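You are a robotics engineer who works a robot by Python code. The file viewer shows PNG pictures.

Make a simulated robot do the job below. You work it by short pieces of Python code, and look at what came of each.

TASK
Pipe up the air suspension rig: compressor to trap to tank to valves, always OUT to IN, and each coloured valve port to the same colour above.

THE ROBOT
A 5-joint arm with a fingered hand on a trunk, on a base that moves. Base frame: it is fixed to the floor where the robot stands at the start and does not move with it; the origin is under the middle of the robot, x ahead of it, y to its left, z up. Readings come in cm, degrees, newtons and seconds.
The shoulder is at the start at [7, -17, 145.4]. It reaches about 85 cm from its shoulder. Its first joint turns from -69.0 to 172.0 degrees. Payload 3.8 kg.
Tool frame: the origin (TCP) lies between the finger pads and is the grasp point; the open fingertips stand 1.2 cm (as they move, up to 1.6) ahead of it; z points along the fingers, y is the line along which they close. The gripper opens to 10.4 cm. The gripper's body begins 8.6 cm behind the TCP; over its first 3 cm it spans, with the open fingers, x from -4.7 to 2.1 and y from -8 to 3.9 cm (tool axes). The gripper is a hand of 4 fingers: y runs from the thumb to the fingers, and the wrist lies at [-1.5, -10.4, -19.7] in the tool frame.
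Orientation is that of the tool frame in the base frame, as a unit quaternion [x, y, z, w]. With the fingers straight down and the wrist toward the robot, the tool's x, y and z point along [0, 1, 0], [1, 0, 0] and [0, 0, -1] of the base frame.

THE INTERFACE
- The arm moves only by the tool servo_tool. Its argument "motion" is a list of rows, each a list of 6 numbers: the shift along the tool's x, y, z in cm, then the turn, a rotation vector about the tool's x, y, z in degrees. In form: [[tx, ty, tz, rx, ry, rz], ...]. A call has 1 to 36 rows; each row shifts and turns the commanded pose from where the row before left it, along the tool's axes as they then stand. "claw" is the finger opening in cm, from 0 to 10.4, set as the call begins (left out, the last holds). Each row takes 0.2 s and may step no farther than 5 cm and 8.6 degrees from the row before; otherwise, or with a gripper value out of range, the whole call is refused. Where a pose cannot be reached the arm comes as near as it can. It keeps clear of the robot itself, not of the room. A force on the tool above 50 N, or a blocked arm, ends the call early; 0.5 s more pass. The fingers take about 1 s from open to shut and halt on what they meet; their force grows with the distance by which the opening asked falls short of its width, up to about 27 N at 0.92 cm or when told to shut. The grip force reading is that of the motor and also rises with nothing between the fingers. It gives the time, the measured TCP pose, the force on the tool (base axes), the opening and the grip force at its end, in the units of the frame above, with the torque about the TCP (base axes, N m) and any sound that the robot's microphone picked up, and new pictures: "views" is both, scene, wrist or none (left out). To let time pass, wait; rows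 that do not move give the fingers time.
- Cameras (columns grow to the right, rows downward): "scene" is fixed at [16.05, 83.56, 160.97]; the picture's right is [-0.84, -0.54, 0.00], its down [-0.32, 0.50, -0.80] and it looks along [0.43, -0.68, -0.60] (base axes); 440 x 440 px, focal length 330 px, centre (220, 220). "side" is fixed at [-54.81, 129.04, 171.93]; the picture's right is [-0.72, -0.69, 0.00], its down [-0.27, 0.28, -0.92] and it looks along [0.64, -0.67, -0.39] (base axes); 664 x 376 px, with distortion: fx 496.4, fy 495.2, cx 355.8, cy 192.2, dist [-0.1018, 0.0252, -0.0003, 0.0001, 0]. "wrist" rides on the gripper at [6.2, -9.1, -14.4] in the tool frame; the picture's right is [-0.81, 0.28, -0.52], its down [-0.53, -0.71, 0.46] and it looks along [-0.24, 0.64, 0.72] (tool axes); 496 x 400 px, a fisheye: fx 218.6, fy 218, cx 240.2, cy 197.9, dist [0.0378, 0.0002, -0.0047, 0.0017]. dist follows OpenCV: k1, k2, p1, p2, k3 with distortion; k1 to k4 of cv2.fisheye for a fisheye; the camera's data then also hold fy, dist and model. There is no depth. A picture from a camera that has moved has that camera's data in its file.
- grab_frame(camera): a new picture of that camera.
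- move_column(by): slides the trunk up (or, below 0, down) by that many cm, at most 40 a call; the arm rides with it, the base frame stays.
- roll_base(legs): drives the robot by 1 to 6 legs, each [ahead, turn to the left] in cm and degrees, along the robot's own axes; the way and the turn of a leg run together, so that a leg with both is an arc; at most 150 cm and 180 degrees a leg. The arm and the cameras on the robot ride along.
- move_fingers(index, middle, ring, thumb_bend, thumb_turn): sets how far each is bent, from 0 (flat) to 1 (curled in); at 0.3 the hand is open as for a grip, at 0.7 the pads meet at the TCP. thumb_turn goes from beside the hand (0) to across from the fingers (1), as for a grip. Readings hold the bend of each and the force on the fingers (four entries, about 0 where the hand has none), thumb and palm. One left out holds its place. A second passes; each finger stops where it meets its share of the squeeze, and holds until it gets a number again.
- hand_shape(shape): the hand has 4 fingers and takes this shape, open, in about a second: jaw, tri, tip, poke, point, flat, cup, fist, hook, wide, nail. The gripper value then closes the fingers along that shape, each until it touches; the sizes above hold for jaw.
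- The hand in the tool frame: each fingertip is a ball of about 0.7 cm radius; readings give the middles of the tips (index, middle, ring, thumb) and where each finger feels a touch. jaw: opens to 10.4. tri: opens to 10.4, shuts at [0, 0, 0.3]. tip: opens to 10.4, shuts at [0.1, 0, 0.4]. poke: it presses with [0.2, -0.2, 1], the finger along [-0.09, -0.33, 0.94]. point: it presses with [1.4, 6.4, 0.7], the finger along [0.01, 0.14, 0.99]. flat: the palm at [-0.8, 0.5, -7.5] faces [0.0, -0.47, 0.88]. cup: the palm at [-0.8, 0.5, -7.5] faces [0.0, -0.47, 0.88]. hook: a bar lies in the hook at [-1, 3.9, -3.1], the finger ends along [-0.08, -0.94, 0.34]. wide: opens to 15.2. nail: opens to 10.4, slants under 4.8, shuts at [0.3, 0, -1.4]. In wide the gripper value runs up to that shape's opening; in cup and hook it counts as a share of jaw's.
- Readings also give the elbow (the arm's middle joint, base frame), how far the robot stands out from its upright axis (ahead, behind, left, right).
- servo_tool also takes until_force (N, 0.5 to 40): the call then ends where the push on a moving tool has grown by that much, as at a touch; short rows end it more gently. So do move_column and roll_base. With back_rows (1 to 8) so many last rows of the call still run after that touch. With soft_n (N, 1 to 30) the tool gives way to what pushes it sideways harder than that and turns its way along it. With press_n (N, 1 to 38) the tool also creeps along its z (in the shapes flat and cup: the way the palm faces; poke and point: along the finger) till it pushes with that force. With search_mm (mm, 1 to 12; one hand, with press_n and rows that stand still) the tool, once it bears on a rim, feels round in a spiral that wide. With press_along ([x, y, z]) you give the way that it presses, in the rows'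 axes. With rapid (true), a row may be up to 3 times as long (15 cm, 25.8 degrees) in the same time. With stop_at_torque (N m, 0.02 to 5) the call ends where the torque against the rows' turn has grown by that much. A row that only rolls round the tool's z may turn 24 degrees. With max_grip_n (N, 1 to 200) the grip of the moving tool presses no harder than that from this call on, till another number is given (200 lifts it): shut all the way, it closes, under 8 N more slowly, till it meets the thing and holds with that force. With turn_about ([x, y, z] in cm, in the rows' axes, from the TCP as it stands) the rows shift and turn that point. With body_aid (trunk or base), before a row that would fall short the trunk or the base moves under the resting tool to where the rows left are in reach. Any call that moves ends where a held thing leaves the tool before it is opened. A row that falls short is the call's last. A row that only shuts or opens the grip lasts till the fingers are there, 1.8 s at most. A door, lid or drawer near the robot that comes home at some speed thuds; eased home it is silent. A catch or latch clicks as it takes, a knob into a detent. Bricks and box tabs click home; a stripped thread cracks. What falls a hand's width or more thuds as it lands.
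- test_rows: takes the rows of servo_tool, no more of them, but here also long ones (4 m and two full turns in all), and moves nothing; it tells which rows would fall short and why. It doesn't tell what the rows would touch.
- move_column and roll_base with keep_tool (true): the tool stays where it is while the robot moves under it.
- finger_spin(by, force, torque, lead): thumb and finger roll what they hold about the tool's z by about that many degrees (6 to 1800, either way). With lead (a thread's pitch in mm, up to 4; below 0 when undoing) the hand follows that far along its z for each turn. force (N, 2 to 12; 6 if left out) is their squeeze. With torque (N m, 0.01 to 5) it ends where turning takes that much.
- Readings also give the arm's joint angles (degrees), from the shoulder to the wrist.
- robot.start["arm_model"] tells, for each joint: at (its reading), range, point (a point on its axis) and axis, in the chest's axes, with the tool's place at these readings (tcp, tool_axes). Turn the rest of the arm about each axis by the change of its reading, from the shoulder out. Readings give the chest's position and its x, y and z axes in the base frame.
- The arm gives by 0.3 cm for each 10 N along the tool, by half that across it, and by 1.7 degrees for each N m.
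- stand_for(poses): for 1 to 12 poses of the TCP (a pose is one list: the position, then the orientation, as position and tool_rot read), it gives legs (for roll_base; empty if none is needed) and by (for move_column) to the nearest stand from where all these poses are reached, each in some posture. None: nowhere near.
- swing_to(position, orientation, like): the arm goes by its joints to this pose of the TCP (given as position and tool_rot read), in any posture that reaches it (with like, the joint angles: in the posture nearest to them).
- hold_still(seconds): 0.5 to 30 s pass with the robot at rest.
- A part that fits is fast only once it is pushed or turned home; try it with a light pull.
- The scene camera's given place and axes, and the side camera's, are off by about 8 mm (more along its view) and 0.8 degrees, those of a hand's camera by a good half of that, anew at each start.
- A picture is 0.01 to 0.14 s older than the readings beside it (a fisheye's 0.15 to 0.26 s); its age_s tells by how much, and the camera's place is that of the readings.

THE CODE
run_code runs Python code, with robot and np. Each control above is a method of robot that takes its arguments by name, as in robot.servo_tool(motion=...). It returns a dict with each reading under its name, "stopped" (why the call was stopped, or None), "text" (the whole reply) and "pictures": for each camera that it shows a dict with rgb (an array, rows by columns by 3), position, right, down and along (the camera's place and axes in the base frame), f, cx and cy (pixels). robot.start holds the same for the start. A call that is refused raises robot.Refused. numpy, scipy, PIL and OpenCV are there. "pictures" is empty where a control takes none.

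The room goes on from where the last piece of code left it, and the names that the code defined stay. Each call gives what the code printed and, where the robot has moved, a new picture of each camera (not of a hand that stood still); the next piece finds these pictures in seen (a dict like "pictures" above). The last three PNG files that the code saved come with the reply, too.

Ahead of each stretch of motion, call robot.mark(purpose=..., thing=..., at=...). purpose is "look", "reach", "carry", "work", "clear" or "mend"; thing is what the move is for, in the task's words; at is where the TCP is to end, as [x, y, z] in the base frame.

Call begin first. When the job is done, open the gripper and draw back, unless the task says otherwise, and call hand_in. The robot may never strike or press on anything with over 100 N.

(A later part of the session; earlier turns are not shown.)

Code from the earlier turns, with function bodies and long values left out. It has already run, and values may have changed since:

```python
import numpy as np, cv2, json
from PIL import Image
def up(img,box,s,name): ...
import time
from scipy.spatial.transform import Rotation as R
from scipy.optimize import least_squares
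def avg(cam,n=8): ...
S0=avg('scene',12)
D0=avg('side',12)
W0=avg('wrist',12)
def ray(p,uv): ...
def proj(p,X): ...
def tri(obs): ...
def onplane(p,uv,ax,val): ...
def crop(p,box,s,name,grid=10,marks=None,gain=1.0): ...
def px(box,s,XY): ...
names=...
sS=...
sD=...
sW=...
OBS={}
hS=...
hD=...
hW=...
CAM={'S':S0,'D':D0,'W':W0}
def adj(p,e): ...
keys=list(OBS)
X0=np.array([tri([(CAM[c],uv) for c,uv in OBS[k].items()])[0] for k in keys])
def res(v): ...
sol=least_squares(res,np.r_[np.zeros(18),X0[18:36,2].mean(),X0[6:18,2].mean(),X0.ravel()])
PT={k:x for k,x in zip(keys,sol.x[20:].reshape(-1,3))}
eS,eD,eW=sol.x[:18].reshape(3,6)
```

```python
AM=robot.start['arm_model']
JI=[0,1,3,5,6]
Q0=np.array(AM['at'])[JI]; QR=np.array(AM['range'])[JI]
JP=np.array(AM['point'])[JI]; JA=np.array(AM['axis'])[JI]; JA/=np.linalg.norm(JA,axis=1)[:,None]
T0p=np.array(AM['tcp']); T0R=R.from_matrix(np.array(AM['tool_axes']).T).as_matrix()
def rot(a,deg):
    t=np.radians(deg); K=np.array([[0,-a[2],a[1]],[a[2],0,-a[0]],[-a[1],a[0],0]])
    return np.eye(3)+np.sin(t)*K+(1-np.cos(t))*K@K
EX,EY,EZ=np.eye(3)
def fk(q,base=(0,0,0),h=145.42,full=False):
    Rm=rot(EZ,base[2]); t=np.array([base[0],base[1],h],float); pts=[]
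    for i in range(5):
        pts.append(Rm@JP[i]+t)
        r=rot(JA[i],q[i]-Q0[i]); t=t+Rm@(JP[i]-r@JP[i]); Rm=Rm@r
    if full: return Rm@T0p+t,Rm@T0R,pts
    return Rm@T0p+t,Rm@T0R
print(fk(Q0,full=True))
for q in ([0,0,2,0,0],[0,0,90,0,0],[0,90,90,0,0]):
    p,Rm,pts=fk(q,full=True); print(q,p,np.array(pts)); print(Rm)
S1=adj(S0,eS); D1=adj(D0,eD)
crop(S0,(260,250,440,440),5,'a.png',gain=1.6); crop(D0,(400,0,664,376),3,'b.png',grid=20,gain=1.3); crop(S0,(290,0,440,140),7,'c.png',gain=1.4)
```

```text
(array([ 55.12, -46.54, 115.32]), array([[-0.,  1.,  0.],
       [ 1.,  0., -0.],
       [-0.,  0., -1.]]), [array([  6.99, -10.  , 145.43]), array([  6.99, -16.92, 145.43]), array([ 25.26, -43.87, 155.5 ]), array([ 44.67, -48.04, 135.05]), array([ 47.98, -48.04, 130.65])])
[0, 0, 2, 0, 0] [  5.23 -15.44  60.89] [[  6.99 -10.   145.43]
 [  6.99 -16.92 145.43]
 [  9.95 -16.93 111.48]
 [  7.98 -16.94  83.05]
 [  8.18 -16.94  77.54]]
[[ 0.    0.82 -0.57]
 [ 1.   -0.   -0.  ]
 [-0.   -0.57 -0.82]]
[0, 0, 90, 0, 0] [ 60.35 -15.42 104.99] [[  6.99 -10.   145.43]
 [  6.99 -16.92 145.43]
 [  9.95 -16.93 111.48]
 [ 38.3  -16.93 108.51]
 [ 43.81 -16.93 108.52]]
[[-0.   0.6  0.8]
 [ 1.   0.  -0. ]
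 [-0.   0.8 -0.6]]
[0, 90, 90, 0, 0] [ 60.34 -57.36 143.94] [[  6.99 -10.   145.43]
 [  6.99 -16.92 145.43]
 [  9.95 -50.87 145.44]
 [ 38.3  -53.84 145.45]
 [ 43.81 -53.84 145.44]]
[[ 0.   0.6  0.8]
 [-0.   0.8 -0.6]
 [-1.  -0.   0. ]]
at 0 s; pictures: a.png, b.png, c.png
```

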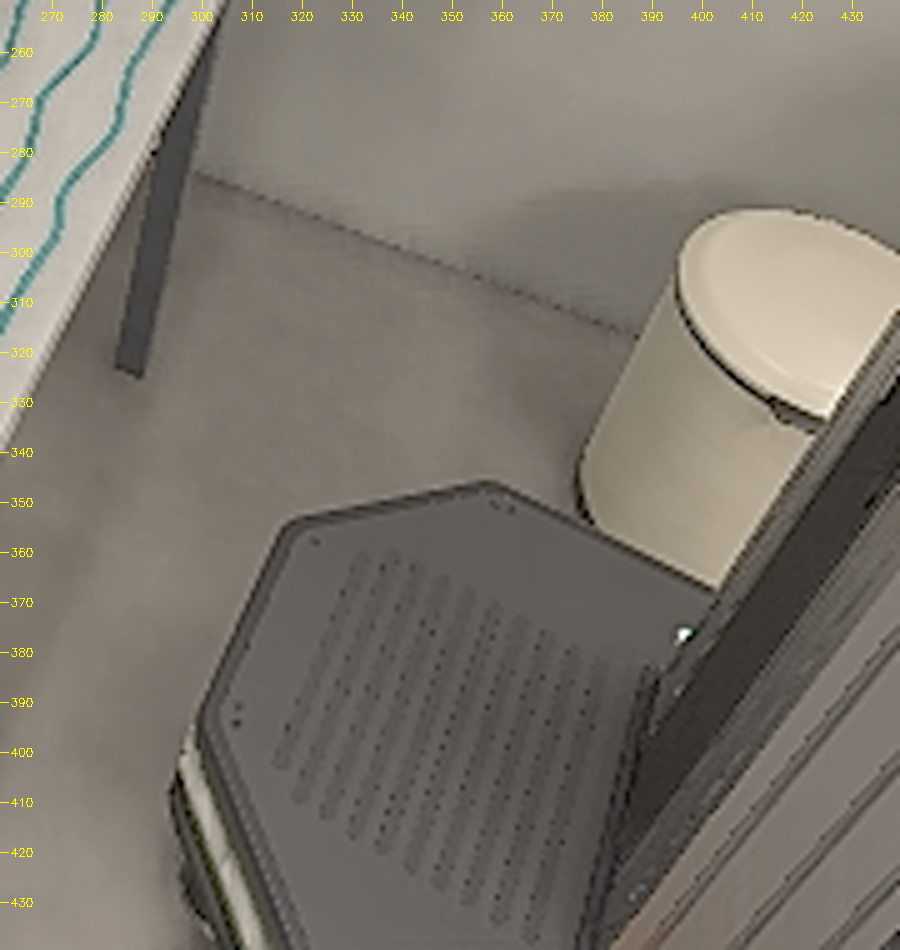

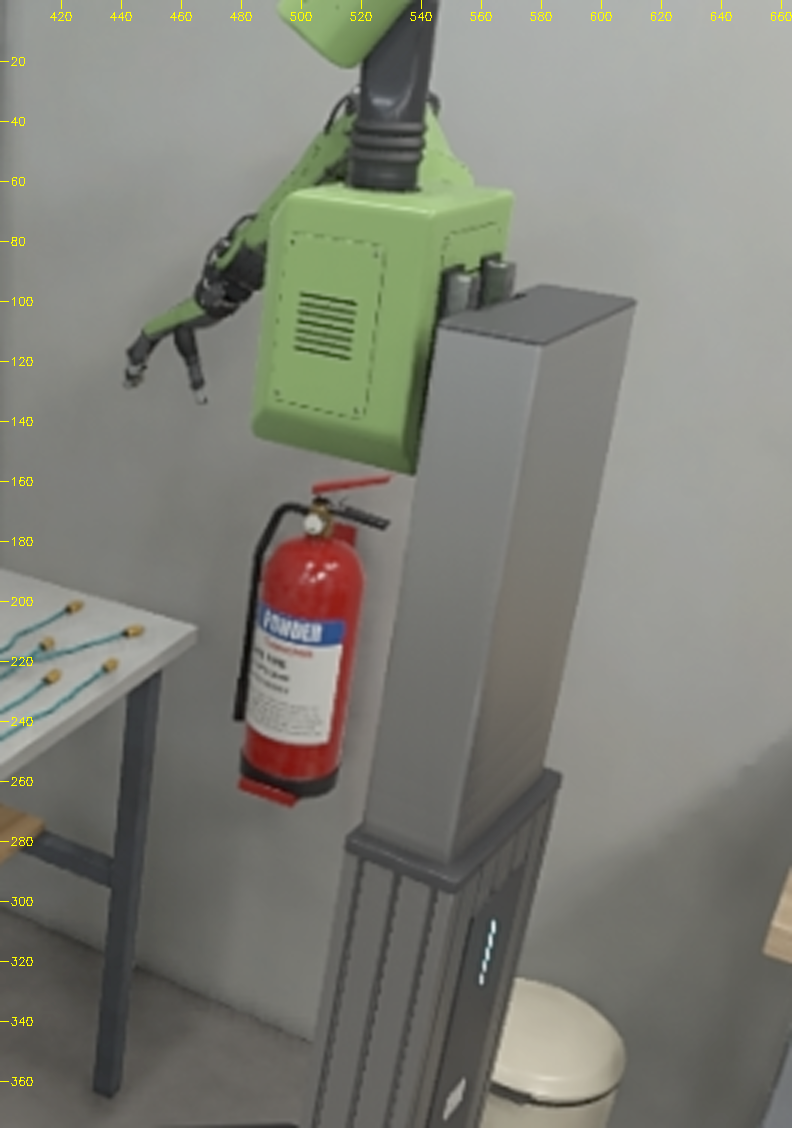

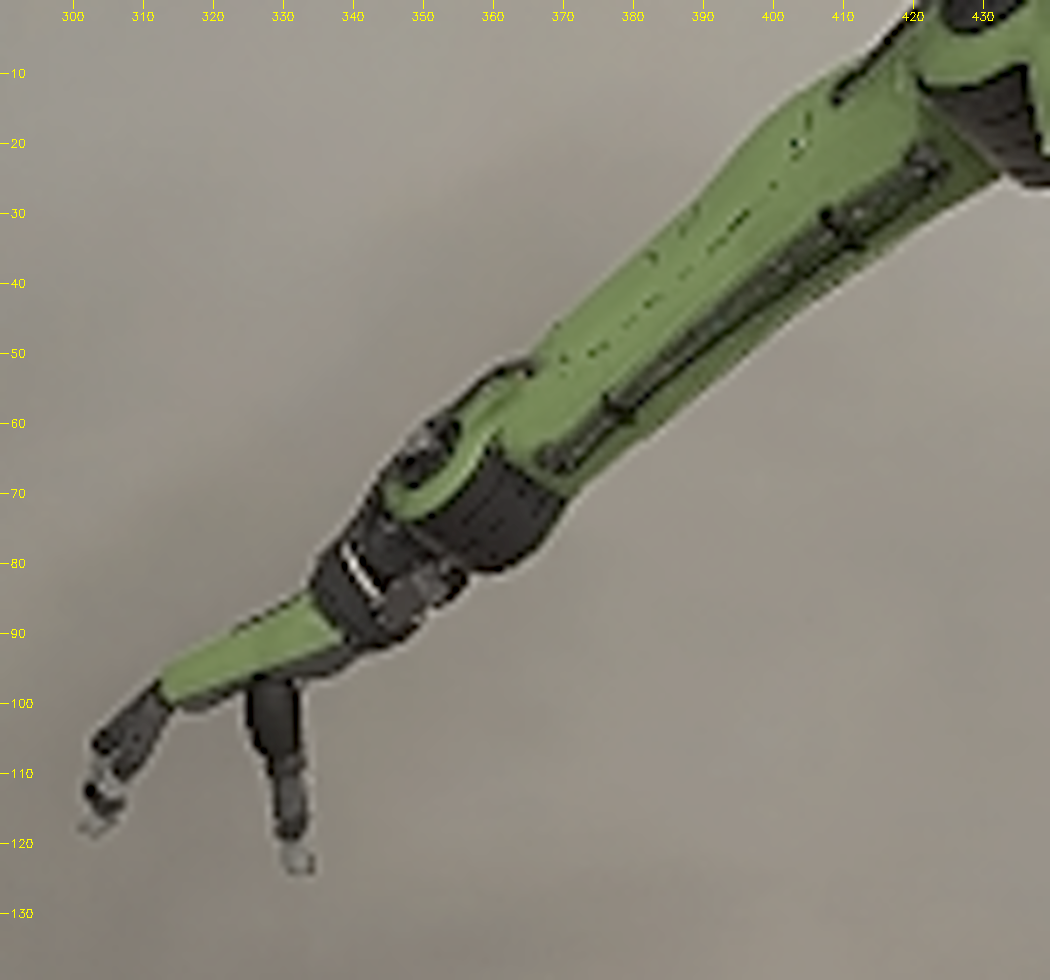

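```python
b=(260,250)
for z in (18,22,26,30):
    print(z,[onplane(S1,px(b,5,p),2,z)[:2] for p in [(195,715),(283,520),(490,480),(718,588)]])
print('leg foot',onplane(S1,px(b,5,(130,376)),2,0),onplane(D1,px((400,0),3,(106,1094)),2,0))
print('wall',onplane(S1,px(b,5,(195,173)),2,0),onplane(S1,px(b,5,(636,335)),2,0))
print('bin',onplane(S1,px(b,5,(578,480)),2,0),onplane(S1,px(b,5,(590,525)),2,0), tri([(S1,(418,314)),(D1,(581,345))]))
print('ext',tri([(S1,(379,149)),(D1,(517,161))]),tri([(S1,(339,243)),(D1,(489,264))]))
print('table near-left corner',tri([(S1,(235,388)),(D1,(321,308))]), onplane(S1,(235,388),2,84), onplane(D1,(321,308),2,84))
print('back table',onplane(D1,(655,305),2,84))
print('leg2',onplane(D1,(316,330),0,38))
crop(D0,(200,240,480,376),4,'a.png',grid=20,gain=1.5); crop(S0,(0,250,300,440),4,'b.png',grid=20,gain=1.5)
print('chest bottom',tri([(S1,(440,20)),(D1,(484,143))]), onplane(D1,(484,143),1,10))
```

```text
18 [array([26.22,  7.93]), array([ 26.41, -13.63]), array([ 11.27, -28.75]), array([ -9.06, -29.23])]
22 [array([25.96, 10.05]), array([ 26.15, -10.91]), array([ 11.43, -25.61]), array([ -8.33, -26.08])]
26 [array([25.71, 12.17]), array([25.89, -8.19]), array([ 11.6 , -22.47]), array([ -7.6 , -22.93])]
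30 [array([25.46, 14.29]), array([25.63, -5.47]), array([ 11.76, -19.33]), array([ -6.87, -19.77])]
leg foot [ 48.6  -33.32   0.  ] [ 47.66 -34.07   0.  ]
wall [ 54.52 -66.42   0.  ] [  1.38 -71.67   0.  ]
bin [  2.57 -48.2    0.  ] [  0.25 -43.41   0.  ] (array([ -9.26, -57.02,  28.51]), [2.0159560597819155, 2.015956059781924])
ext (array([ 32.06, -59.06, 103.17]), [0.1290033376437366, 0.12900333764373803]) (array([ 35.89, -53.04,  53.96]), [0.108817064236097, 0.10881706423606405])
table near-left corner (array([34.65, 50.31, 84.5 ]), [0.06270816925470894, 0.06270816925471152]) [34.8  50.15 84.  ] [35.16 49.79 84.  ]
back table [-37.22 -20.22  84.  ]
leg2 [38.   49.6  74.27]
chest bottom (array([ 15.62,  11.29, 143.5 ]), [13.46270041523287, 13.462700415232893]) [ 10.43  10.   130.94]
at 0 s; pictures: a.png, b.png
```

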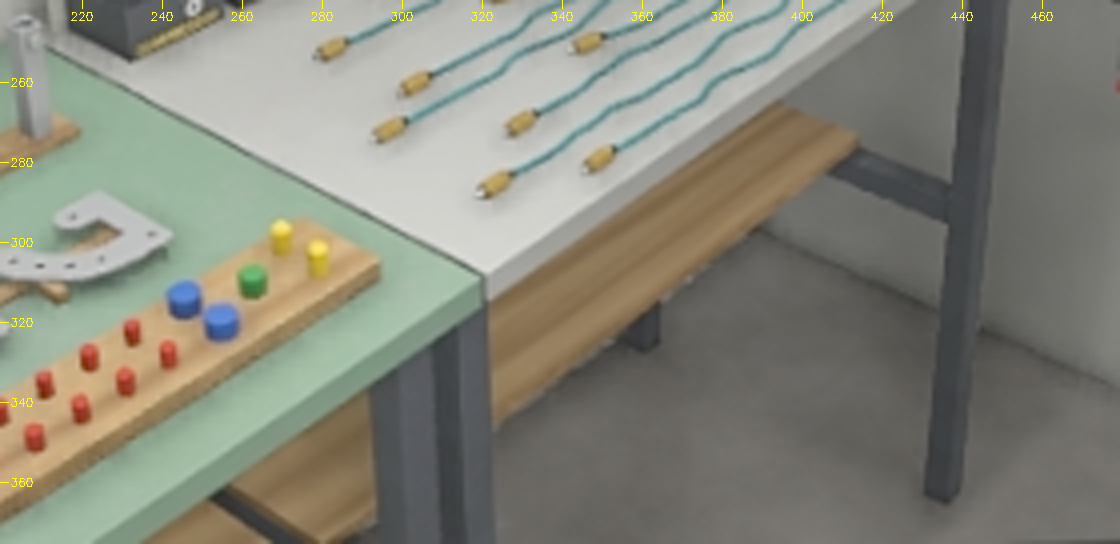

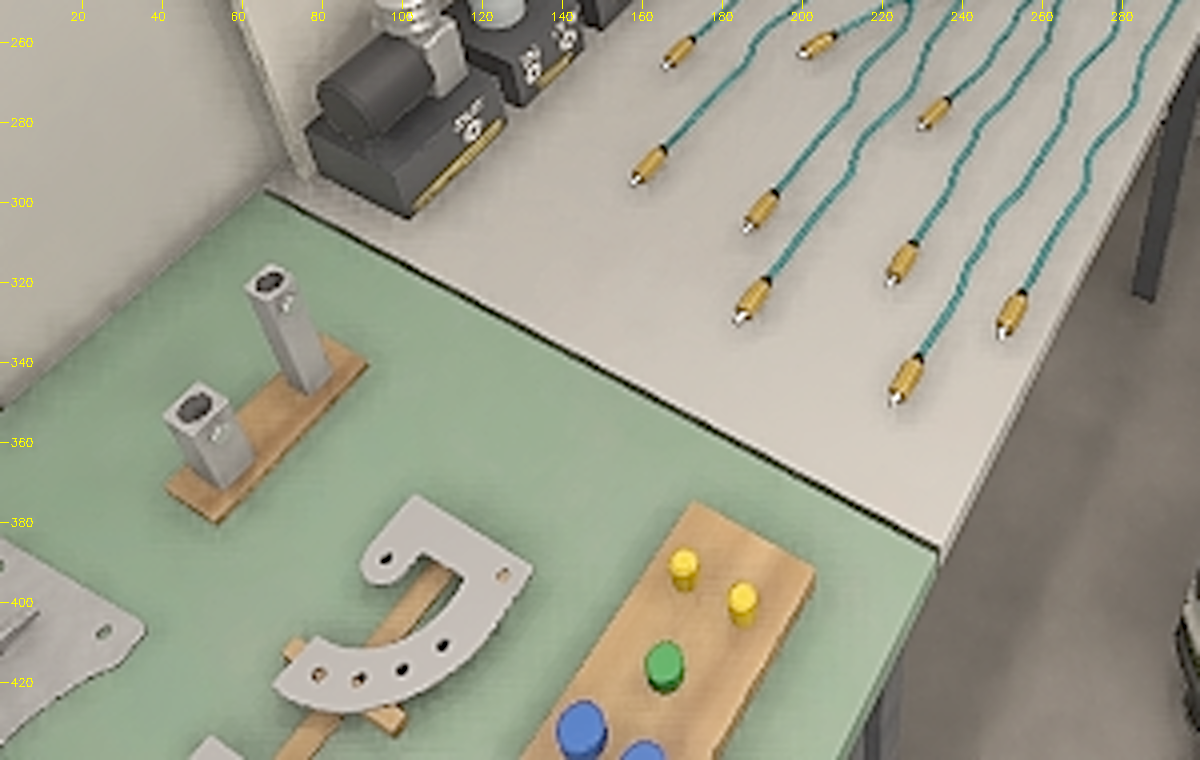

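```python
# zero-pose geometry
_p,_R,_pts=fk([0,0,0,0,0],h=0,full=True)
SH=_pts[1].copy(); EL=_pts[2]-SH; WR=_pts[3]-SH
Wt=T0R.T@(JP[3]-T0p); rt=T0R.T@JA[4]
def axes_at(q):
    Rm=np.eye(3);o=[]
    for i in range(5):
        o.append(Rm@JA[i]); Rm=Rm@rot(JA[i],q[i]-Q0[i])
    return np.array(o)
print(SH,EL,WR,Wt,rt); print(axes_at([0]*5)); print(_R)
R00=_R; r0=axes_at([0]*5)[4]
L1=np.hypot(EL[0],EL[2]); F=WR-EL; L2=np.hypot(F[0],F[2]); a1=np.degrees(np.arctan2(EL[0],-EL[2])); a2=np.degrees(np.arctan2(F[0],-F[2]))
print(L1,L2,a1,a2)
def wrap(a): return (a+180)%360-180
def ik(p,Rm,base,h):
    """returns list of (q, off-plane error deg, margin deg)"""
    Rb=rot(EZ,base[2]); W=Rb.T@(p+Rm@Wt-np.array([base[0],base[1],h]))-SH; Rl=Rb.T@Rm; r=Rl@rt
    d=np.linalg.norm(W); c=(d*d-L1*L1-L2*L2)/(2*L1*L2)
    if abs(c)>=1: return []
    q4=np.degrees(np.arccos(c))+a1-a2
    wx=EL[0]+L2*np.sin(np.radians(a2+q4)); wz=EL[2]-L2*np.cos(np.radians(a2+q4))
    s=W[1]/wz
    if abs(s)>1: return []
    out=[]
    for q2 in (np.degrees(np.arcsin(s)),180-np.degrees(np.arcsin(s))):
        z=wz*np.cos(np.radians(q2))
        q1=wrap(np.degrees(np.arctan2(W[2],W[0])-np.arctan2(z,wx)))
        if q1<-120: q1+=360
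        A=rot(-EY,q1)@rot(-EX,q2); rl=A.T@r
        e=np.degrees(np.arcsin(rl[1]))
        q6=wrap(np.degrees(np.arctan2(rl[0],-rl[2])-np.arctan2(r0[0],-r0[2]))-q4)
        B=(A@rot(-EY,q4+q6)).T@Rl@R00.T
        q7=np.degrees(R.from_matrix(B).as_rotvec()@r0)
        q=np.array([q1,q2,q4,q6,q7]); m=min((q-QR[:,0]).min(),(QR[:,1]-q).min())
        out.append((q,e,m))
    return out
for q in ([10,30,70,-40,60],[-40,120,50,30,-100]):
    p,Rm=fk(q,(3,4,20),130); print(ik(p,Rm,(3,4,20),130))
```

```text
[  6.99 -16.92   0.01] [  2.96  -0.01 -33.95] [ -0.    -0.02 -62.3 ] [ -1.5  -10.45 -19.73] [-0.   0.6  0.8]
[[ 0. -1.  0.]
 [-1. -0. -0.]
 [ 0. -1.  0.]
 [ 0. -1.  0.]
 [-0. -0. -1.]]
[[ 0.   0.8 -0.6]
 [ 1.  -0.  -0. ]
 [-0.  -0.6 -0.8]]
34.080788866250366 28.50156892795066 4.987893706546006 -5.97315388344901
[(array([ 10.01,  30.02,  70.  , -40.01,  60.  ]), np.float64(0.005743346172611742), np.float64(53.01720676974444)), (array([ -99.17,  149.98,   70.  ,  -37.02, -153.69]), np.float64(0.8987712462503485), np.float64(-33.16606015725718))]
[(array([ 60.17,  60.01,  50.02, -58.09, 121.84]), np.float64(51.034496564072576), np.float64(48.02353216369233)), (array([ -39.95,  119.99,   50.02,   29.98, -100.03]), np.float64(0.036499739052015784), np.float64(26.04762491465212))]
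at 0 s; pictures: none, as the robot has not moved
```

```python
def dirv(deg): return np.array([np.cos(np.radians(deg)),np.sin(np.radians(deg)),0])
def orient(a,s,al,ph):
    a=np.array(a,float); a/=np.linalg.norm(a); up=EZ-a*(EZ@a); up/=np.linalg.norm(up)
    c,sn=np.cos(np.radians(al)),np.sin(np.radians(al))
    z=-up*c+a*sn; x=s*(a*c+up*sn); y=np.cross(z,x)
    return rot(a,ph)@np.stack([x,y,z],1)
AP=dirv(5.39)
def ikv(W,r,base,h):
    # vectorised: W,r (...,3) world, h (...) -> e,q (2 branches, without roll)
    Rb=rot(EZ,base[2]); Wl=(W-np.array([base[0],base[1],0]))@Rb-SH; Wl=Wl-h[...,None]*EZ; r=r@Rb+0*Wl
    d=np.linalg.norm(Wl,axis=-1); c=(d*d-L1*L1-L2*L2)/(2*L1*L2)
    with np.errstate(invalid='ignore'):
        q4=np.arccos(c)+np.radians(a1-a2)
        wx=EL[0]+L2*np.sin(np.radians(a2)+q4); wz=EL[2]-L2*np.cos(np.radians(a2)+q4)
        s=np.arcsin(Wl[...,1]/wz)
    out=[]
    for q2 in (s,np.pi-s):
        q1=np.arctan2(Wl[...,2],Wl[...,0])-np.arctan2(wz*np.cos(q2),wx); q1=(q1+2.1)%(2*np.pi)-2.1
        x=r[...,0]*np.cos(q1)+r[...,2]*np.sin(q1); z=-r[...,0]*np.sin(q1)+r[...,2]*np.cos(q1); y=r[...,1]
        y2=y*np.cos(q2)-z*np.sin(q2); z2=y*np.sin(q2)+z*np.cos(q2)
        q6=wrap(np.degrees(np.arctan2(x,-z2)-np.arctan2(r0[0],-r0[2])-q4))
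        out.append((np.degrees(np.arcsin(np.clip(y2,-1,1))),np.stack([np.degrees(q1),np.degrees(q2),np.degrees(q4),q6],-1)))
    return out
HS=np.arange(100,148.6,1.0)
def hsol(p,Rm,base,marg=4):
    W=p+Rm@Wt; r=Rm@rt; o=[]
    for br,(e,q) in enumerate(ikv(W,r,base,HS)):
        for i in np.where(e[:-1]*e[1:]<0)[0]:
            h=HS[i]+e[i]/(e[i]-e[i+1])
            s=ik(p,Rm,base,h)
            if s and s[br][2]>marg and abs(s[br][1])<1 and s[br][0][2]>22: o.append((h,s[br][0]))
    return o
for base in [(20,5,0),(20,5,30),(20,5,60)]:
  for s in (1,-1):
    print('== base',base,'s',s)
    for n in ['Cout','Kin','Vin','Vblue','Ured','Uyellow']:
        t=''
        for ph in (-40,-30,-20,-10,0,10,20,30,40):
            for h,q in hsol(PT[n]-1.5*AP,orient(AP,s,35,ph),base): t+=' [%d: h%.0f q2=%.0f e%.0f]'%(ph,h,q[1],q[2])
        print(n,t)
```

```text
== base (20, 5, 0) s 1
Cout 
Kin 
Vin 
Vblue 
Ured 
Uyellow  [20: h146 q2=17 e65]
== base (20, 5, 0) s -1
Cout 
Kin 
Vin 
Vblue 
Ured 
Uyellow 
== base (20, 5, 30) s 1
Cout 
Kin 
Vin  [40: h144 q2=14 e73]
Vblue  [-10: h116 q2=58 e111] [0: h127 q2=50 e99] [10: h138 q2=41 e81]
Ured  [40: h148 q2=14 e92]
Uyellow  [-40: h114 q2=84 e115] [-30: h121 q2=76 e112] [-20: h129 q2=68 e106] [-10: h137 q2=59 e97] [0: h146 q2=50 e83]
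== base (20, 5, 30) s -1
Cout 
Kin  [-20: h134 q2=-7 e76]
Vin  [-40: h144 q2=9 e70] [-10: h108 q2=137 e115] [0: h104 q2=128 e115] [10: h102 q2=118 e114]
Vblue  [-30: h128 q2=109 e89] [-20: h127 q2=102 e85] [20: h118 q2=84 e63] [30: h115 q2=80 e57] [40: h112 q2=77 e52]
Ured  [-40: h141 q2=9 e97] [0: h111 q2=136 e115] [10: h100 q2=133 e109] [10: h103 q2=131 e112]
Uyellow  [-30: h141 q2=103 e77] [-20: h139 q2=98 e72] [40: h113 q2=86 e34]
== base (20, 5, 60) s 1
Cout 
Kin  [30: h124 q2=29 e107]
Vin  [0: h129 q2=46 e107] [10: h137 q2=41 e95]
Vblue 
Ured  [10: h147 q2=41 e100]
Uyellow 
== base (20, 5, 60) s -1
Cout  [-20: h135 q2=10 e66]
Kin  [-40: h139 q2=21 e78] [-10: h121 q2=124 e114] [0: h118 q2=107 e117] [20: h123 q2=66 e108] [30: h129 q2=50 e93] [40: h133 q2=40 e78]
Vin  [-10: h137 q2=69 e93] [0: h140 q2=59 e82] [10: h141 q2=52 e70] [20: h142 q2=47 e58] [30: h141 q2=44 e45] [40: h140 q2=42 e32]
Vblue  [-30: h141 q2=63 e60] [-20: h141 q2=59 e49] [-10: h140 q2=57 e37]
Ured  [-10: h147 q2=72 e98]
Uyellow
at 0 s; pictures: none, as the robot has not moved
```

```python
def feas_map(p,a,s,al,bxy,phs,ths):
    out=[]
    for th in ths:
        for ph in phs:
            for h,q in hsol(p,orient(a,s,al,ph),(bxy[0],bxy[1],th)): out.append((th,h,ph,*q))
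    return np.array(out).reshape(-1,8)
def panel(items,name,cols=4):
    ims=[]
    for t,m in items:
        im=np.full((200,330,3),255,np.uint8)
        for th in range(-40,121,20):
            X=int((th+40)*2); cv2.line(im,(X,0),(X,200),(220,220,220),1); cv2.putText(im,str(th),(X,195),0,.33,(0,0,0))
        for h in range(100,150,10):
            Y=int((152-h)*3.5); cv2.line(im,(0,Y),(330,Y),(220,220,220),1); cv2.putText(im,str(h),(0,Y),0,.33,(0,0,0))
        for r in m:
            c=(0,160,0) if abs(r[2])<6 else ((255,120,0) if 0<r[2]<16 else (255,0,0) if r[2]>0 else (0,160,255) if r[2]>-16 else (0,0,200))
            cv2.circle(im,(int((r[0]+40)*2),int((152-r[1])*3.5)),2,c,-1 if r[4]<90 else 1)
        cv2.putText(im,t,(30,12),0,.45,(0,0,0)); cv2.rectangle(im,(0,0),(329,199),(0,0,0)); ims.append(im)
    while len(ims)%cols: ims.append(ims[0]*0)
    Image.fromarray(np.vstack([np.hstack(ims[i:i+cols]) for i in range(0,len(ims),cols)])).save(name)
ths=range(-40,121,4); phs=range(-30,31,5)
t0=time.time()
bxy=(20,10)
it=[]
for s,al in ((1,35),(-1,30)):
    for n in ['Cout','Tout','Kin','Kout','Vin','Vblue','Ured','Uyellow']:
        it.append((n+' s%d'%s,feas_map(PT[n]-1.5*AP,AP,s,al,bxy,phs,ths)))
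panel(it,'a.png')
it=[]
for s,al in ((1,35),(-1,30)):
    for n in ['1L','2L','4L','9L','1R','3R','6R','9R']:
        it.append((n+' s%d'%s,feas_map(PT[n],dirv(95 if n[1]=='L' else -85),s,al,bxy,phs,ths)))
panel(it,'b.png'); print(time.time()-t0)
```

```text
10.460281610488892
at 0 s; pictures: a.png, b.png
```

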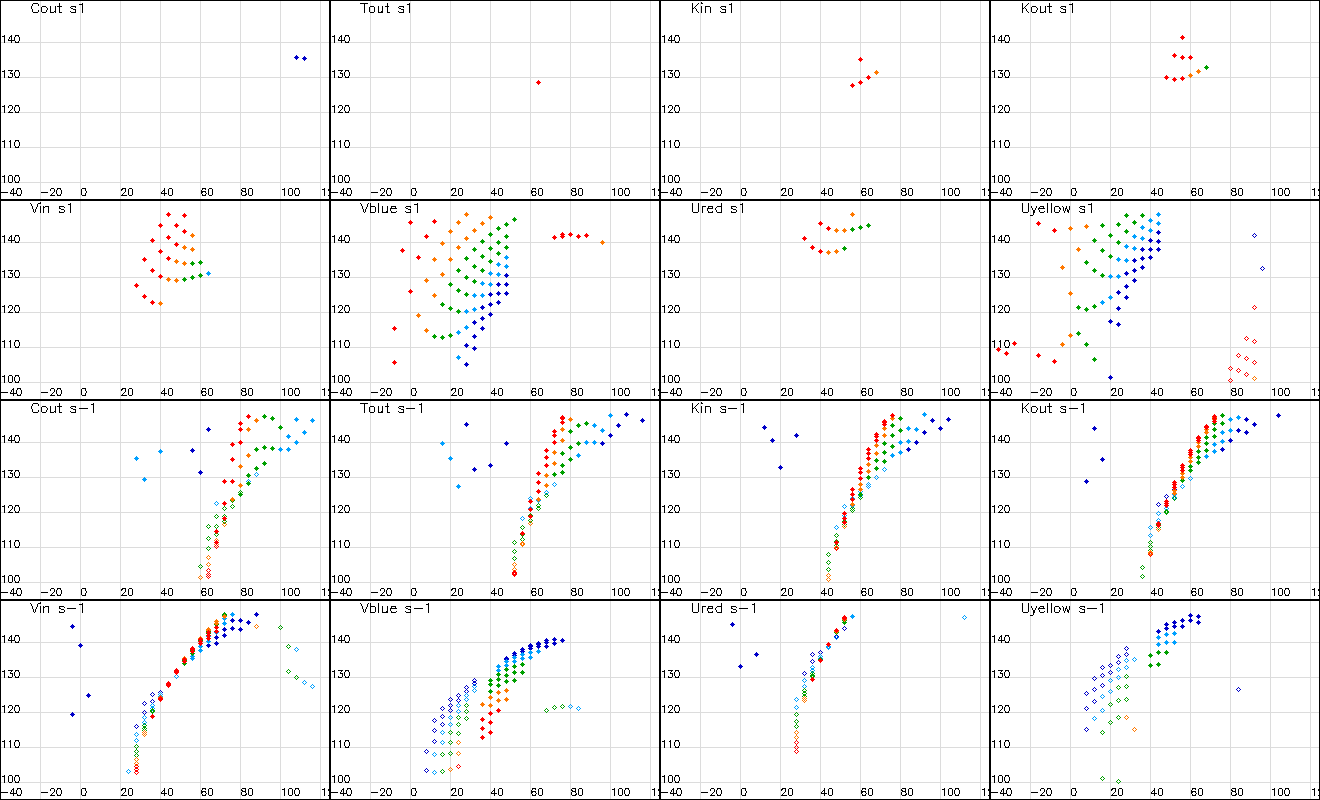

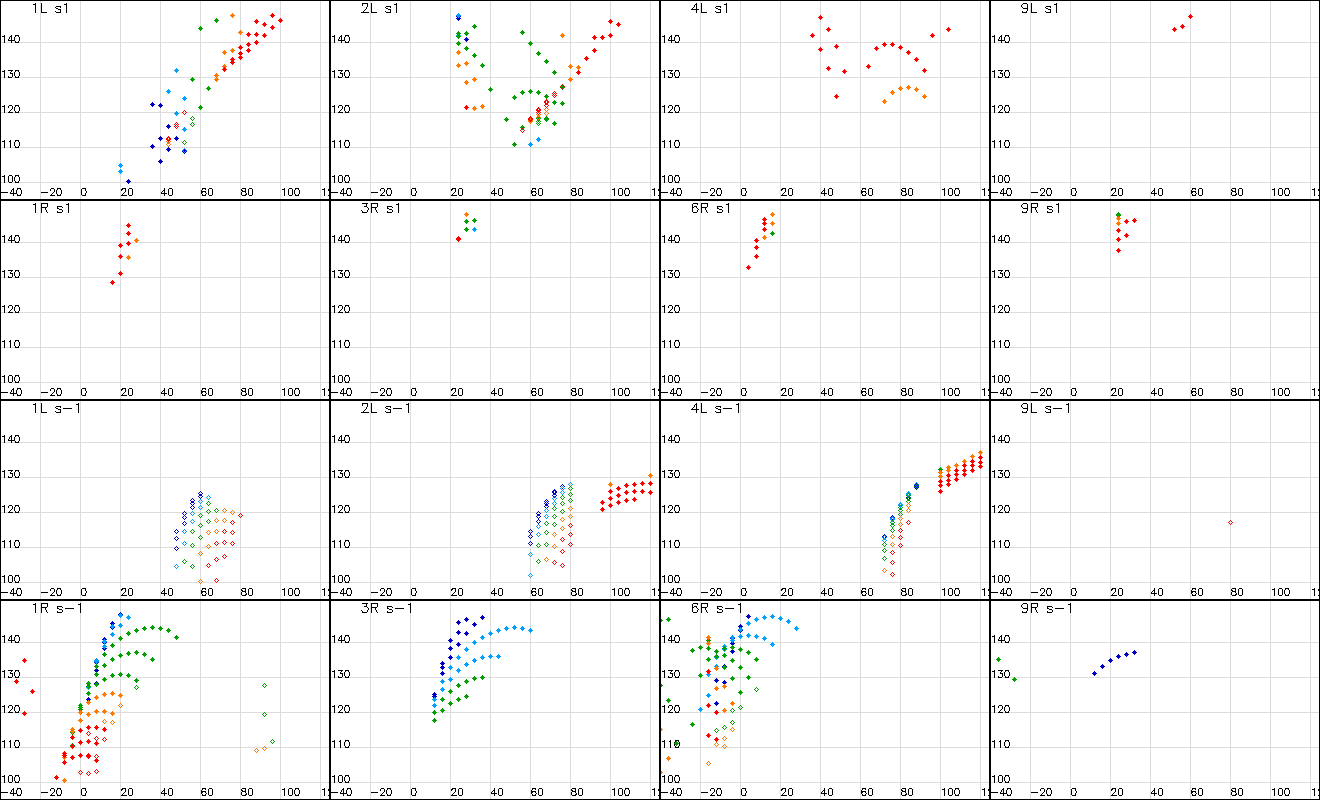

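```python
def rowto(p0,R0,p1,R1):
    return list(R0.T@(p1-p0))+list(np.degrees(R.from_matrix(R0.T@R1).as_rotvec()))
st=robot.start
p0=np.array(st['position']); R0=R.from_quat(st['tool_rot']).as_matrix()
for row in ([0,0,3,0,0,0],[0,0,6,0,0,0],[0,0,10,0,0,0],[0,0,20,0,0,0],[0,0,0,0,2,0],[0,0,0,0,4,0],[0,0,0,0,8,0],[0,0,0,0,-4,0],[0,0,0,0,-8,0],[0,0,0,0,-16,0],[4,0,0,0,0,0],[10,0,0,0,0,0]):
    p1=p0+R0@np.array(row[:3]); R1=R0@R.from_rotvec(np.radians(row[3:])).as_matrix()
    r=robot.test_rows(motion=[row])
    print(row,'e',round(ik(p1,R1,(0,0,0),145.42)[1][1],2),[round(h,1) for h,q in hsol(p1,R1,(0,0,0))],'|',r['text'])
print({k:v for k,v in r.items()})
def pose7(p,Rm): return [float(x) for x in p]+[float(x) for x in R.from_matrix(Rm).as_quat()]
for s in (1,-1):
    print(robot.stand_for(poses=[pose7(PT['Cout']-1.5*AP,orient(AP,s,35,0))])['text'])
```

```text
[0, 0, 3, 0, 0, 0] e -5.19 [np.float64(142.2)] | would fall short: row 1 (row 1: the arm can't take that pose from this posture; short by 2.8 cm and 0.0 degrees; no clear posture reaches the last pose from here; with body_aid the robot looks for a place from which the rows are in reach)
fingertips at the last pose, as now bent (base frame): [[60.9, -46.0, 112.0], [61.0, -47.7, 111.9], [61.0, -49.4, 112.3], [49.2, -46.6, 112.1]]
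[0, 0, 6, 0, 0, 0] e -9.82 [np.float64(139.2)] | would fall short: row 1 (row 1: the arm can't take that pose from this posture; short by 5.8 cm and 0.0 degrees; no clear posture reaches the last pose from here; it does with the tool turned by [-15.0, 0.0, 0.0] degrees about the base axes; with body_aid the robot looks for a place from which the rows are in reach)
fingertips at the last pose, as now bent (base frame): [[60.9, -46.0, 109.0], [61.0, -47.7, 108.9], [61.0, -49.4, 109.3], [49.2, -46.6, 109.1]]
[0, 0, 10, 0, 0, 0] e -15.41 [np.float64(135.2)] | would fall short: row 1 (row 1: the arm can't take that pose from this posture; short by 9.8 cm and 0.0 degrees; the last pose is in reach with the trunk moved by -10.0 cm; with body_aid the robot looks for a place from which the rows are in reach)
fingertips at the last pose, as now bent (base frame): [[60.9, -46.0, 105.0], [61.0, -47.7, 104.9], [61.0, -49.4, 105.3], [49.2, -46.6, 105.1]]
[0, 0, 20, 0, 0, 0] e -25.18 [np.float64(125.2)] | would fall short: row 1 (row 1: the arm can't take that pose from this posture; short by 19.8 cm and 0.0 degrees; the last pose is in reach with the trunk moved by -20.0 cm; with body_aid the robot looks for a place from which the rows are in reach)
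fingertips at the last pose, as now bent (base frame): [[60.9, -46.0, 95.0], [61.0, -47.7, 94.9], [61.0, -49.4, 95.3], [49.2, -46.6, 95.1]]
[0, 0, 0, 0, 2, 0] e -1.69 [np.float64(144.4)] | every row is in reach
fingertips at the last pose, as now bent (base frame): [[60.9, -46.0, 115.0], [61.0, -47.7, 114.9], [61.0, -49.4, 115.2], [49.2, -46.6, 115.1]]
[0, 0, 0, 0, 4, 0] e -3.12 [np.float64(143.6)] | would fall short: row 1 (row 1: the arm can't take that pose from this posture; short by 0.1 cm and 4.0 degrees; no clear posture reaches the last pose from here; with body_aid the robot looks for a place from which the rows are in reach)
fingertips at the last pose, as now bent (base frame): [[60.9, -46.0, 115.1], [61.0, -47.6, 114.8], [61.0, -49.4, 115.1], [49.2, -46.6, 115.1]]
[0, 0, 0, 0, 8, 0] e -6.29 [np.float64(141.7)] | would fall short: row 1 (row 1: the arm can't take that pose from this posture; short by 0.1 cm and 8.0 degrees; no clear posture reaches the last pose from here; with body_aid the robot looks for a place from which the rows are in reach)
fingertips at the last pose, as now bent (base frame): [[60.9, -45.9, 115.1], [61.0, -47.6, 114.8], [61.0, -49.3, 114.9], [49.2, -46.5, 115.1]]
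[0, 0, 0, 0, -4, 0] e 2.11 [np.float64(146.8)] | would fall short: row 1 (row 1: the arm can't take that pose from this posture; short by 0.1 cm and 4.0 degrees; no clear posture reaches the last pose from here; with body_aid the robot looks for a place from which the rows are in reach)
fingertips at the last pose, as now bent (base frame): [[60.9, -46.0, 115.0], [61.0, -47.7, 115.0], [61.0, -49.4, 115.5], [49.2, -46.6, 115.1]]
[0, 0, 0, 0, -8, 0] e 4.25 [] | would fall short: row 1 (row 1: the arm can't take that pose from this posture; short by 0.1 cm and 8.0 degrees; no clear posture reaches the last pose from here; with body_aid the robot looks for a place from which the rows are in reach)
fingertips at the last pose, as now bent (base frame): [[60.9, -46.0, 114.9], [61.0, -47.7, 115.1], [61.0, -49.3, 115.7], [49.2, -46.6, 115.1]]
[0, 0, 0, 0, -16, 0] e 7.86 [] | would fall short: row 1 (row 1: the arm can't take that pose from this posture; short by 0.1 cm and 16.0 degrees; no clear posture reaches the last pose from here; it does with the tool turned by [-11.0, -10.0, 3.0] degrees about the base axes; with body_aid the robot looks for a place from which the rows are in reach)
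fingertips at the last pose, as now bent (base frame): [[60.9, -46.1, 114.9], [61.0, -47.7, 115.2], [61.0, -49.3, 116.1], [49.2, -46.6, 115.1]]
[4, 0, 0, 0, 0, 0] e 0.54 [np.float64(145.8)] | every row is in reach
fingertips at the last pose, as now bent (base frame): [[60.9, -42.0, 115.0], [61.0, -43.7, 114.9], [61.0, -45.4, 115.3], [49.2, -42.6, 115.1]]
[10, 0, 0, 0, 0, 0] e 0.45 [np.float64(145.8)] | every row is in reach
fingertips at the last pose, as now bent (base frame): [[60.9, -36.0, 115.0], [61.0, -37.7, 114.9], [61.0, -39.4, 115.3], [49.2, -36.6, 115.1]]
{'stopped': None, 'text': 'every row is in reach\nfingertips at the last pose, as now bent (base frame): [[60.9, -36.0, 115.0], [61.0, -37.7, 114.9], [61.0, -39.4, 115.3], [49.2, -36.6, 115.1]]', 'every row is in reach': '', 'fingertips at the last pose, as now bent (base frame)': [[60.9, -36.0, 115.0], [61.0, -37.7, 114.9], [61.0, -39.4, 115.3], [49.2, -36.6, 115.1]], 'pictures': {}}
legs: [[0.0, 83.7], [67.92, 0.0], [0.0, -53.7]]
by: -30.0
legs: [[0.0, 18.4], [23.72, 0.0], [0.0, 71.6]]
by: -10.0
at 0 s; pictures: scene, wrist, side
```

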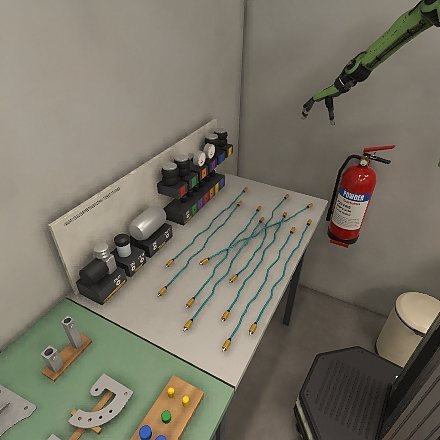

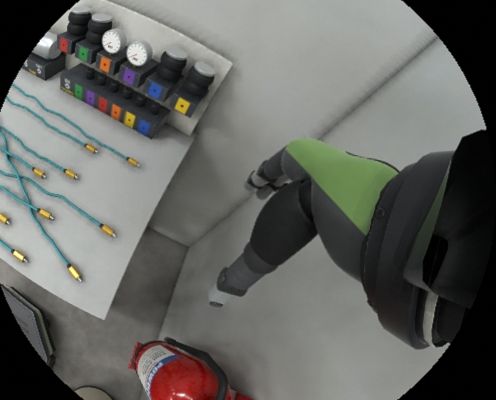

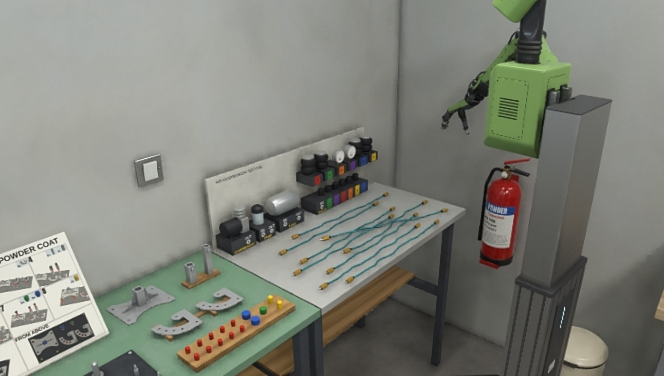

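```python
def tr(rows):
    return robot.test_rows(motion=[[float(x) for x in r] for r in rows])['text'].split('\nfingertips')[0][:330]
for d in (0.5,1,1.25,1.5,2,2.5,-0.5,-1,-1.5,-2,-3):
    p1=p0+R0@np.array([0,0,d]); print(d,round(ik(p1,R0,(0,0,0),145.42)[1][1],2),tr([[0,0,d,0,0,0]])[:130])
print(tr([[0,0,.4,0,0,0]]*15))
print(tr([[0,0,0,0,.5,0]]*15))
print(tr([[0,0,0,0,-.5,0]]*15))
print(ik(p0,R0,(0,0,0),145.42))
```

```text
0.5 -1.15 every row is in reach
1 -1.97 would fall short: row 1 (row 1: the arm can't take that pose from this posture; short by 0.8 cm and 0.0 degrees; no clear posture 
1.25 -2.37 would fall short: row 1 (row 1: the arm can't take that pose from this posture; short by 1.0 cm and 0.0 degrees; no clear posture 
1.5 -2.78 would fall short: row 1 (row 1: the arm can't take that pose from this posture; short by 1.3 cm and 0.0 degrees; no clear posture 
2 -3.59 would fall short: row 1 (row 1: the arm can't take that pose from this posture; short by 1.8 cm and 0.0 degrees; no clear posture 
2.5 -4.39 would fall short: row 1 (row 1: the arm can't take that pose from this posture; short by 2.3 cm and 0.0 degrees; no clear posture 
-0.5 0.48 every row is in reach
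-1 1.29 would fall short: row 1 (row 1: the arm can't take that pose from this posture; short by 0.8 cm and 0.0 degrees; no clear posture 
-1.5 2.11 would fall short: row 1 (row 1: the arm can't take that pose from this posture; short by 1.3 cm and 0.0 degrees; no clear posture 
-2 2.92 would fall short: row 1 (row 1: the arm can't take that pose from this posture; short by 1.8 cm and 0.0 degrees; no clear posture 
-3 4.53 would fall short: row 1 (row 1: the arm can't take that pose from this posture; short by 2.8 cm and 0.0 degrees; no clear posture 
would fall short: row 2, 4, 6, 8, 10, 12, 14 (row 2: the arm can't take that pose from this posture; short by 0.5 cm and 0.0 degrees; no clear posture reaches the last pose from here; it does with the tool turned by [-15.0, 0.0, 0.0] degrees about the base axes; with body_aid the robot looks for a place from which the rows are i
every row is in reach
every row is in reach
[(array([ 22.45,  52.48,  84.77, -61.53,  17.09]), np.float64(50.186999075763644), np.float64(53.467592851316994)), (array([-53.3 , 127.52,  84.77,   5.06, 127.56]), np.float64(-0.3376521836079174), np.float64(12.703512084327912))]
at 0 s; pictures: scene, wrist, side
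```

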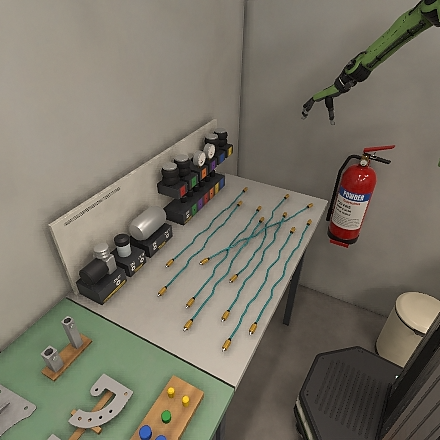

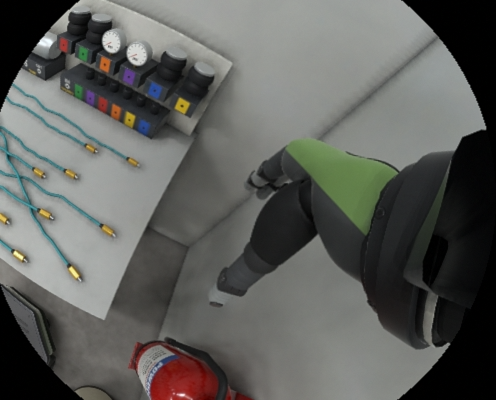

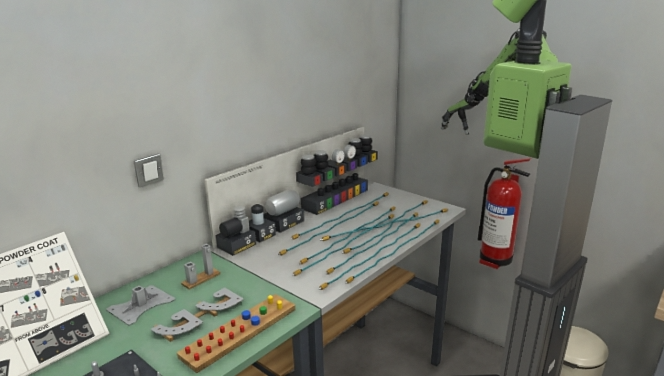

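```python
for row in ([0,0,.1,0,0,0],[0,0,.2,0,0,0],[0,0,.3,0,0,0],[0,0,-.2,0,0,0],[0,0,0,0,.5,0],[0,0,0,0,1,0],[0,0,0,0,2,0],[0,0,0,0,-1,0],[0,1,0,0,0,0],[0,-1,0,0,0,0],[0,0,0,1,0,0],[0,0,0,0,0,1],[0,0,0,0,0,4]):
    print(row,tr([row]*30)[:210]); print()
```

```text
[0, 0, 0.1, 0, 0, 0] would fall short: row 6, 13, 20 (row 6: the arm can't take that pose from this posture; short by 0.3 cm and 0.0 degrees; no clear posture reaches the last pose from here; with body_aid the robot looks for a pla

[0, 0, 0.2, 0, 0, 0] would fall short: row 3, 6, 10, 13, 17, 20, 24, 27, 30 (row 3: the arm can't take that pose from this posture; short by 0.3 cm and 0.0 degrees; no clear posture reaches the last pose from here; it does with the

[0, 0, 0.3, 0, 0, 0] would fall short: row 2, 4, 6, 9, 11, 13, 16, 18, 20, 22, 25, 27, 29 (row 2: the arm can't take that pose from this posture; short by 0.4 cm and 0.0 degrees; no clear posture reaches the last pose from here; wi

[0, 0, -0.2, 0, 0, 0] would fall short: row 3, 7, 10, 13, 16, 20, 23, 27 (row 3: the arm can't take that pose from this posture; short by 0.3 cm and 0.0 degrees; no clear posture reaches the last pose from here; with body_aid the ro

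[0, 0, 0, 0, 0.5, 0] every row is in reach

[0, 0, 0, 0, 1, 0] every row is in reach

[0, 0, 0, 0, 2, 0] every row is in reach

[0, 0, 0, 0, -1, 0] every row is in reach

[0, 1, 0, 0, 0, 0] would fall short: row 1, 2, 3, 4, 5, 6, 7, 8, 9, 10, 11, 12, 13, 14, 15, 17, 18, 20, 22, 24, 26, 27, 28, 29, 30 (row 1: the arm can't take that pose from this posture; short by 0.7 cm and 0.0 degrees; no clear 

[0, -1, 0, 0, 0, 0] would fall short: row 1, 2, 3, 4, 5, 6, 7, 8, 9, 10, 11, 12, 13, 14, 15, 16, 17, 18, 19, 20, 21, 22, 23, 24, 25, 26, 27, 28, 29, 30 (row 1: the arm can't take that pose from this posture; short by 0.8 cm and 0.

[0, 0, 0, 1, 0, 0] every row is in reach

[0, 0, 0, 0, 0, 1] every row is in reach

[0, 0, 0, 0, 0, 4] would fall short: row 1, 2, 3, 4, 5, 6, 7, 8, 9, 10, 11, 12, 13, 14, 15, 16, 17, 18, 19, 20, 21, 22, 23, 24, 25, 26, 27, 28, 29, 30 (row 1: the arm can't take that pose from this posture; short by 0.1 cm and 3.
at 0 s; pictures: scene, wrist, side
```

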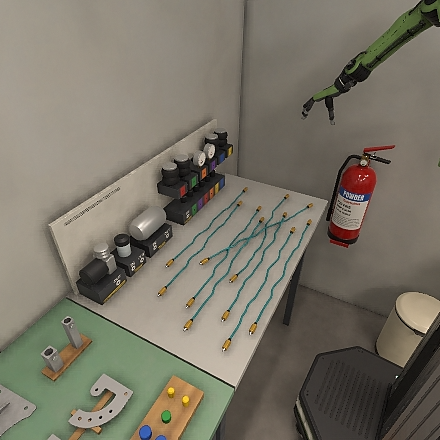

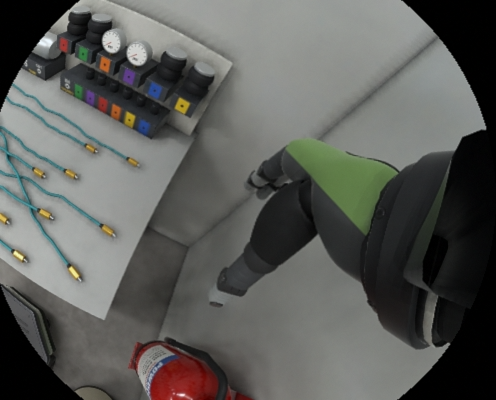

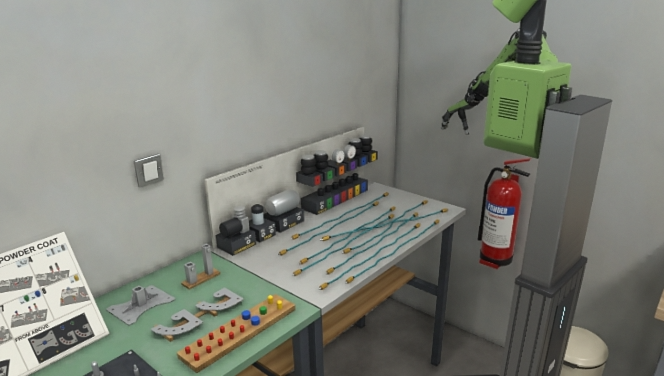

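```python
TZ=84.0
def edge_x(y): return 43.4+(y+39.9)*(34.8-43.4)/90.1
LEGS=np.array([[48.5,-35.0],[41.5,44.5],[36.5,53.5]])
def base_ok(bx,by,th,m=35.0):
    ok=(bx>-3)&(by>-9)
    for l in LEGS: ok=ok&(np.hypot(bx-l[0],by-l[1])>m)
    ok=ok&((by<50)|(bx<edge_x(by)-31))
    c,s=np.cos(np.radians(th)),np.sin(np.radians(th))
    for (u,v) in ((-27,10),(-27,-10),(-6,10),(-6,-10)):
        X=bx+c*u-s*v; Y=by+s*u+c*v; ok=ok&(X<edge_x(Y)-4)
    return ok
def ikg(W,r,bx,by,th,h):
    c,s=np.cos(np.radians(th)),np.sin(np.radians(th))
    dx,dy=W[...,0]-bx,W[...,1]-by
    X=c*dx+s*dy-SH[0]; Y=-s*dx+c*dy-SH[1]; Z=W[...,2]-h-SH[2]
    rx=c*r[...,0]+s*r[...,1]; ry=-s*r[...,0]+c*r[...,1]; rz=r[...,2]
    cc=(X*X+Y*Y+Z*Z-L1*L1-L2*L2)/(2*L1*L2)
    with np.errstate(invalid='ignore'):
        q4=np.arccos(cc)+np.radians(a1-a2)
        wx=EL[0]+L2*np.sin(np.radians(a2)+q4); wz=EL[2]-L2*np.cos(np.radians(a2)+q4)
        sn=np.arcsin(Y/wz)
    out=[]
    for q2 in (sn,np.pi-sn):
        q1=np.arctan2(Z,X)-np.arctan2(wz*np.cos(q2),wx); q1=(q1+2.1)%(2*np.pi)-2.1
        x=rx*np.cos(q1)+rz*np.sin(q1); z=-rx*np.sin(q1)+rz*np.cos(q1)
        y2=ry*np.cos(q2)-z*np.sin(q2); z2=ry*np.sin(q2)+z*np.cos(q2)
        q6=wrap(np.degrees(np.arctan2(x,-z2)-np.arctan2(r0[0],-r0[2])-q4))
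        ez=EL[2]*np.cos(q2); ey=EL[2]*np.sin(q2)
        ex=EL[0]*np.cos(q1)-ez*np.sin(q1)+SH[0]; ez=EL[0]*np.sin(q1)+ez*np.cos(q1); ey=ey+SH[1]
        E=np.stack([bx+c*ex-s*ey,by+s*ex+c*ey,h+ez],-1)
        out.append((np.degrees(np.arcsin(np.clip(y2,-1,1))),np.stack([np.degrees(q1),np.degrees(q2),np.degrees(q4),q6],-1),E))
    return out
def arm_ok(q,E,marg=8):
    ok=(q[...,0]>-66+marg)&(q[...,1]>3)&(q[...,1]<147-marg)&(q[...,2]>32)&(q[...,2]<128)&(np.abs(q[...,3])<115-marg)
    ok&=(E[...,2]>TZ+14)|(E[...,0]<edge_x(E[...,1])-9)
    ok&=(E[...,1]>-46)|((E[...,2]>115)&(E[...,1]>-56))
    return ok
GX=np.arange(-2,29,2.); GY=np.arange(-8,61,3.); GT=np.arange(-30,116,5.); GH=np.arange(108,148.1,2.)
BX,BY,BT=np.meshgrid(GX,GY,GT,indexing='ij'); _ok=base_ok(BX,BY,BT); BX,BY,BT=BX[_ok],BY[_ok],BT[_ok]; print(len(BX))
def stands(p,a,s,als,phs):
    o=[]
    for al in als:
        for ph in phs:
            Rm=orient(a,s,al,ph); W=p+Rm@Wt; r=Rm@rt
            for br,(e,q,E) in enumerate(ikg(W,r,BX[:,None],BY[:,None],BT[:,None],GH[None,:])):
                i,j=np.where((e[:,:-1]*e[:,1:]<0)&arm_ok(q,E)[:,:-1]&arm_ok(q,E)[:,1:])
                f=e[i,j]/(e[i,j]-e[i,j+1]); h=GH[j]+2*f; qq=q[i,j]+(q[i,j+1]-q[i,j])*f[:,None]
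                o.append(np.c_[BX[i],BY[i],BT[i],h,np.full(len(i),al),np.full(len(i),ph),np.full(len(i),br),qq])
    return np.vstack(o)
def xypanel(items,name,cols=9):
    ims=[]
    for t,m in items:
        im=np.full((230,130,3),255,np.uint8)
        for x in GX:
            for y in GY:
                k=(m[:,0]==x)&(m[:,1]==y)
                if k.any():
                    n0=len(set(m[k&(m[:,6]==0),2])); n1=len(set(m[k&(m[:,6]==1),2]))
                    c=(max(0,255-n0*40-(40 if n0 else 0)),200 if n0 and n1 else 120,max(0,255-n1*40-(40 if n1 else 0)))
                    cv2.rectangle(im,(int((x+4)*3.5),int((62-y)*3)+12),(int((x+6)*3.5),int((65-y)*3)+12),c,-1)
        for y in (0,20,40): cv2.line(im,(0,(63-y)*3+12),(130,(63-y)*3+12),(0,0,0),1)
        for x in (0,10,20): cv2.line(im,(int((x+5)*3.5),14),(int((x+5)*3.5),230),(0,0,0),1)
        cv2.putText(im,t,(3,11),0,.42,(0,0,0)); ims.append(im)
    while len(ims)%cols: ims.append(ims[0]*0)
    Image.fromarray(np.vstack([np.hstack(ims[i:i+cols]) for i in range(0,len(ims),cols)])).save(name)
t0=time.time(); it=[]
for s in (1,-1):
    for n in ['Cout','Tin','Kin','Kout','Vin','Vred','Vblue','Ured','Uyellow']:
        it.append((n+' s%d'%s,stands(PT[n]-1.5*AP,AP,s,[35,45],[-20,-10,0,10,20])))
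xypanel(it,'a.png'); it=[]
for side in 'LR':
  for s in (1,-1):
    for k in range(1,10):
        n='%d%s'%(k,side); d=PT[n]-PT['%d%s'%(k,'L' if side=='R' else 'R')]; d[2]=0
        it.append((n+' s%d'%s,stands(PT[n],d,s,[35,45],[-8,0,8])))
xypanel(it,'b.png'); print(time.time()-t0)
```

```text
5966
49.2772901058197
at 0 s; pictures: a.png, b.png
```

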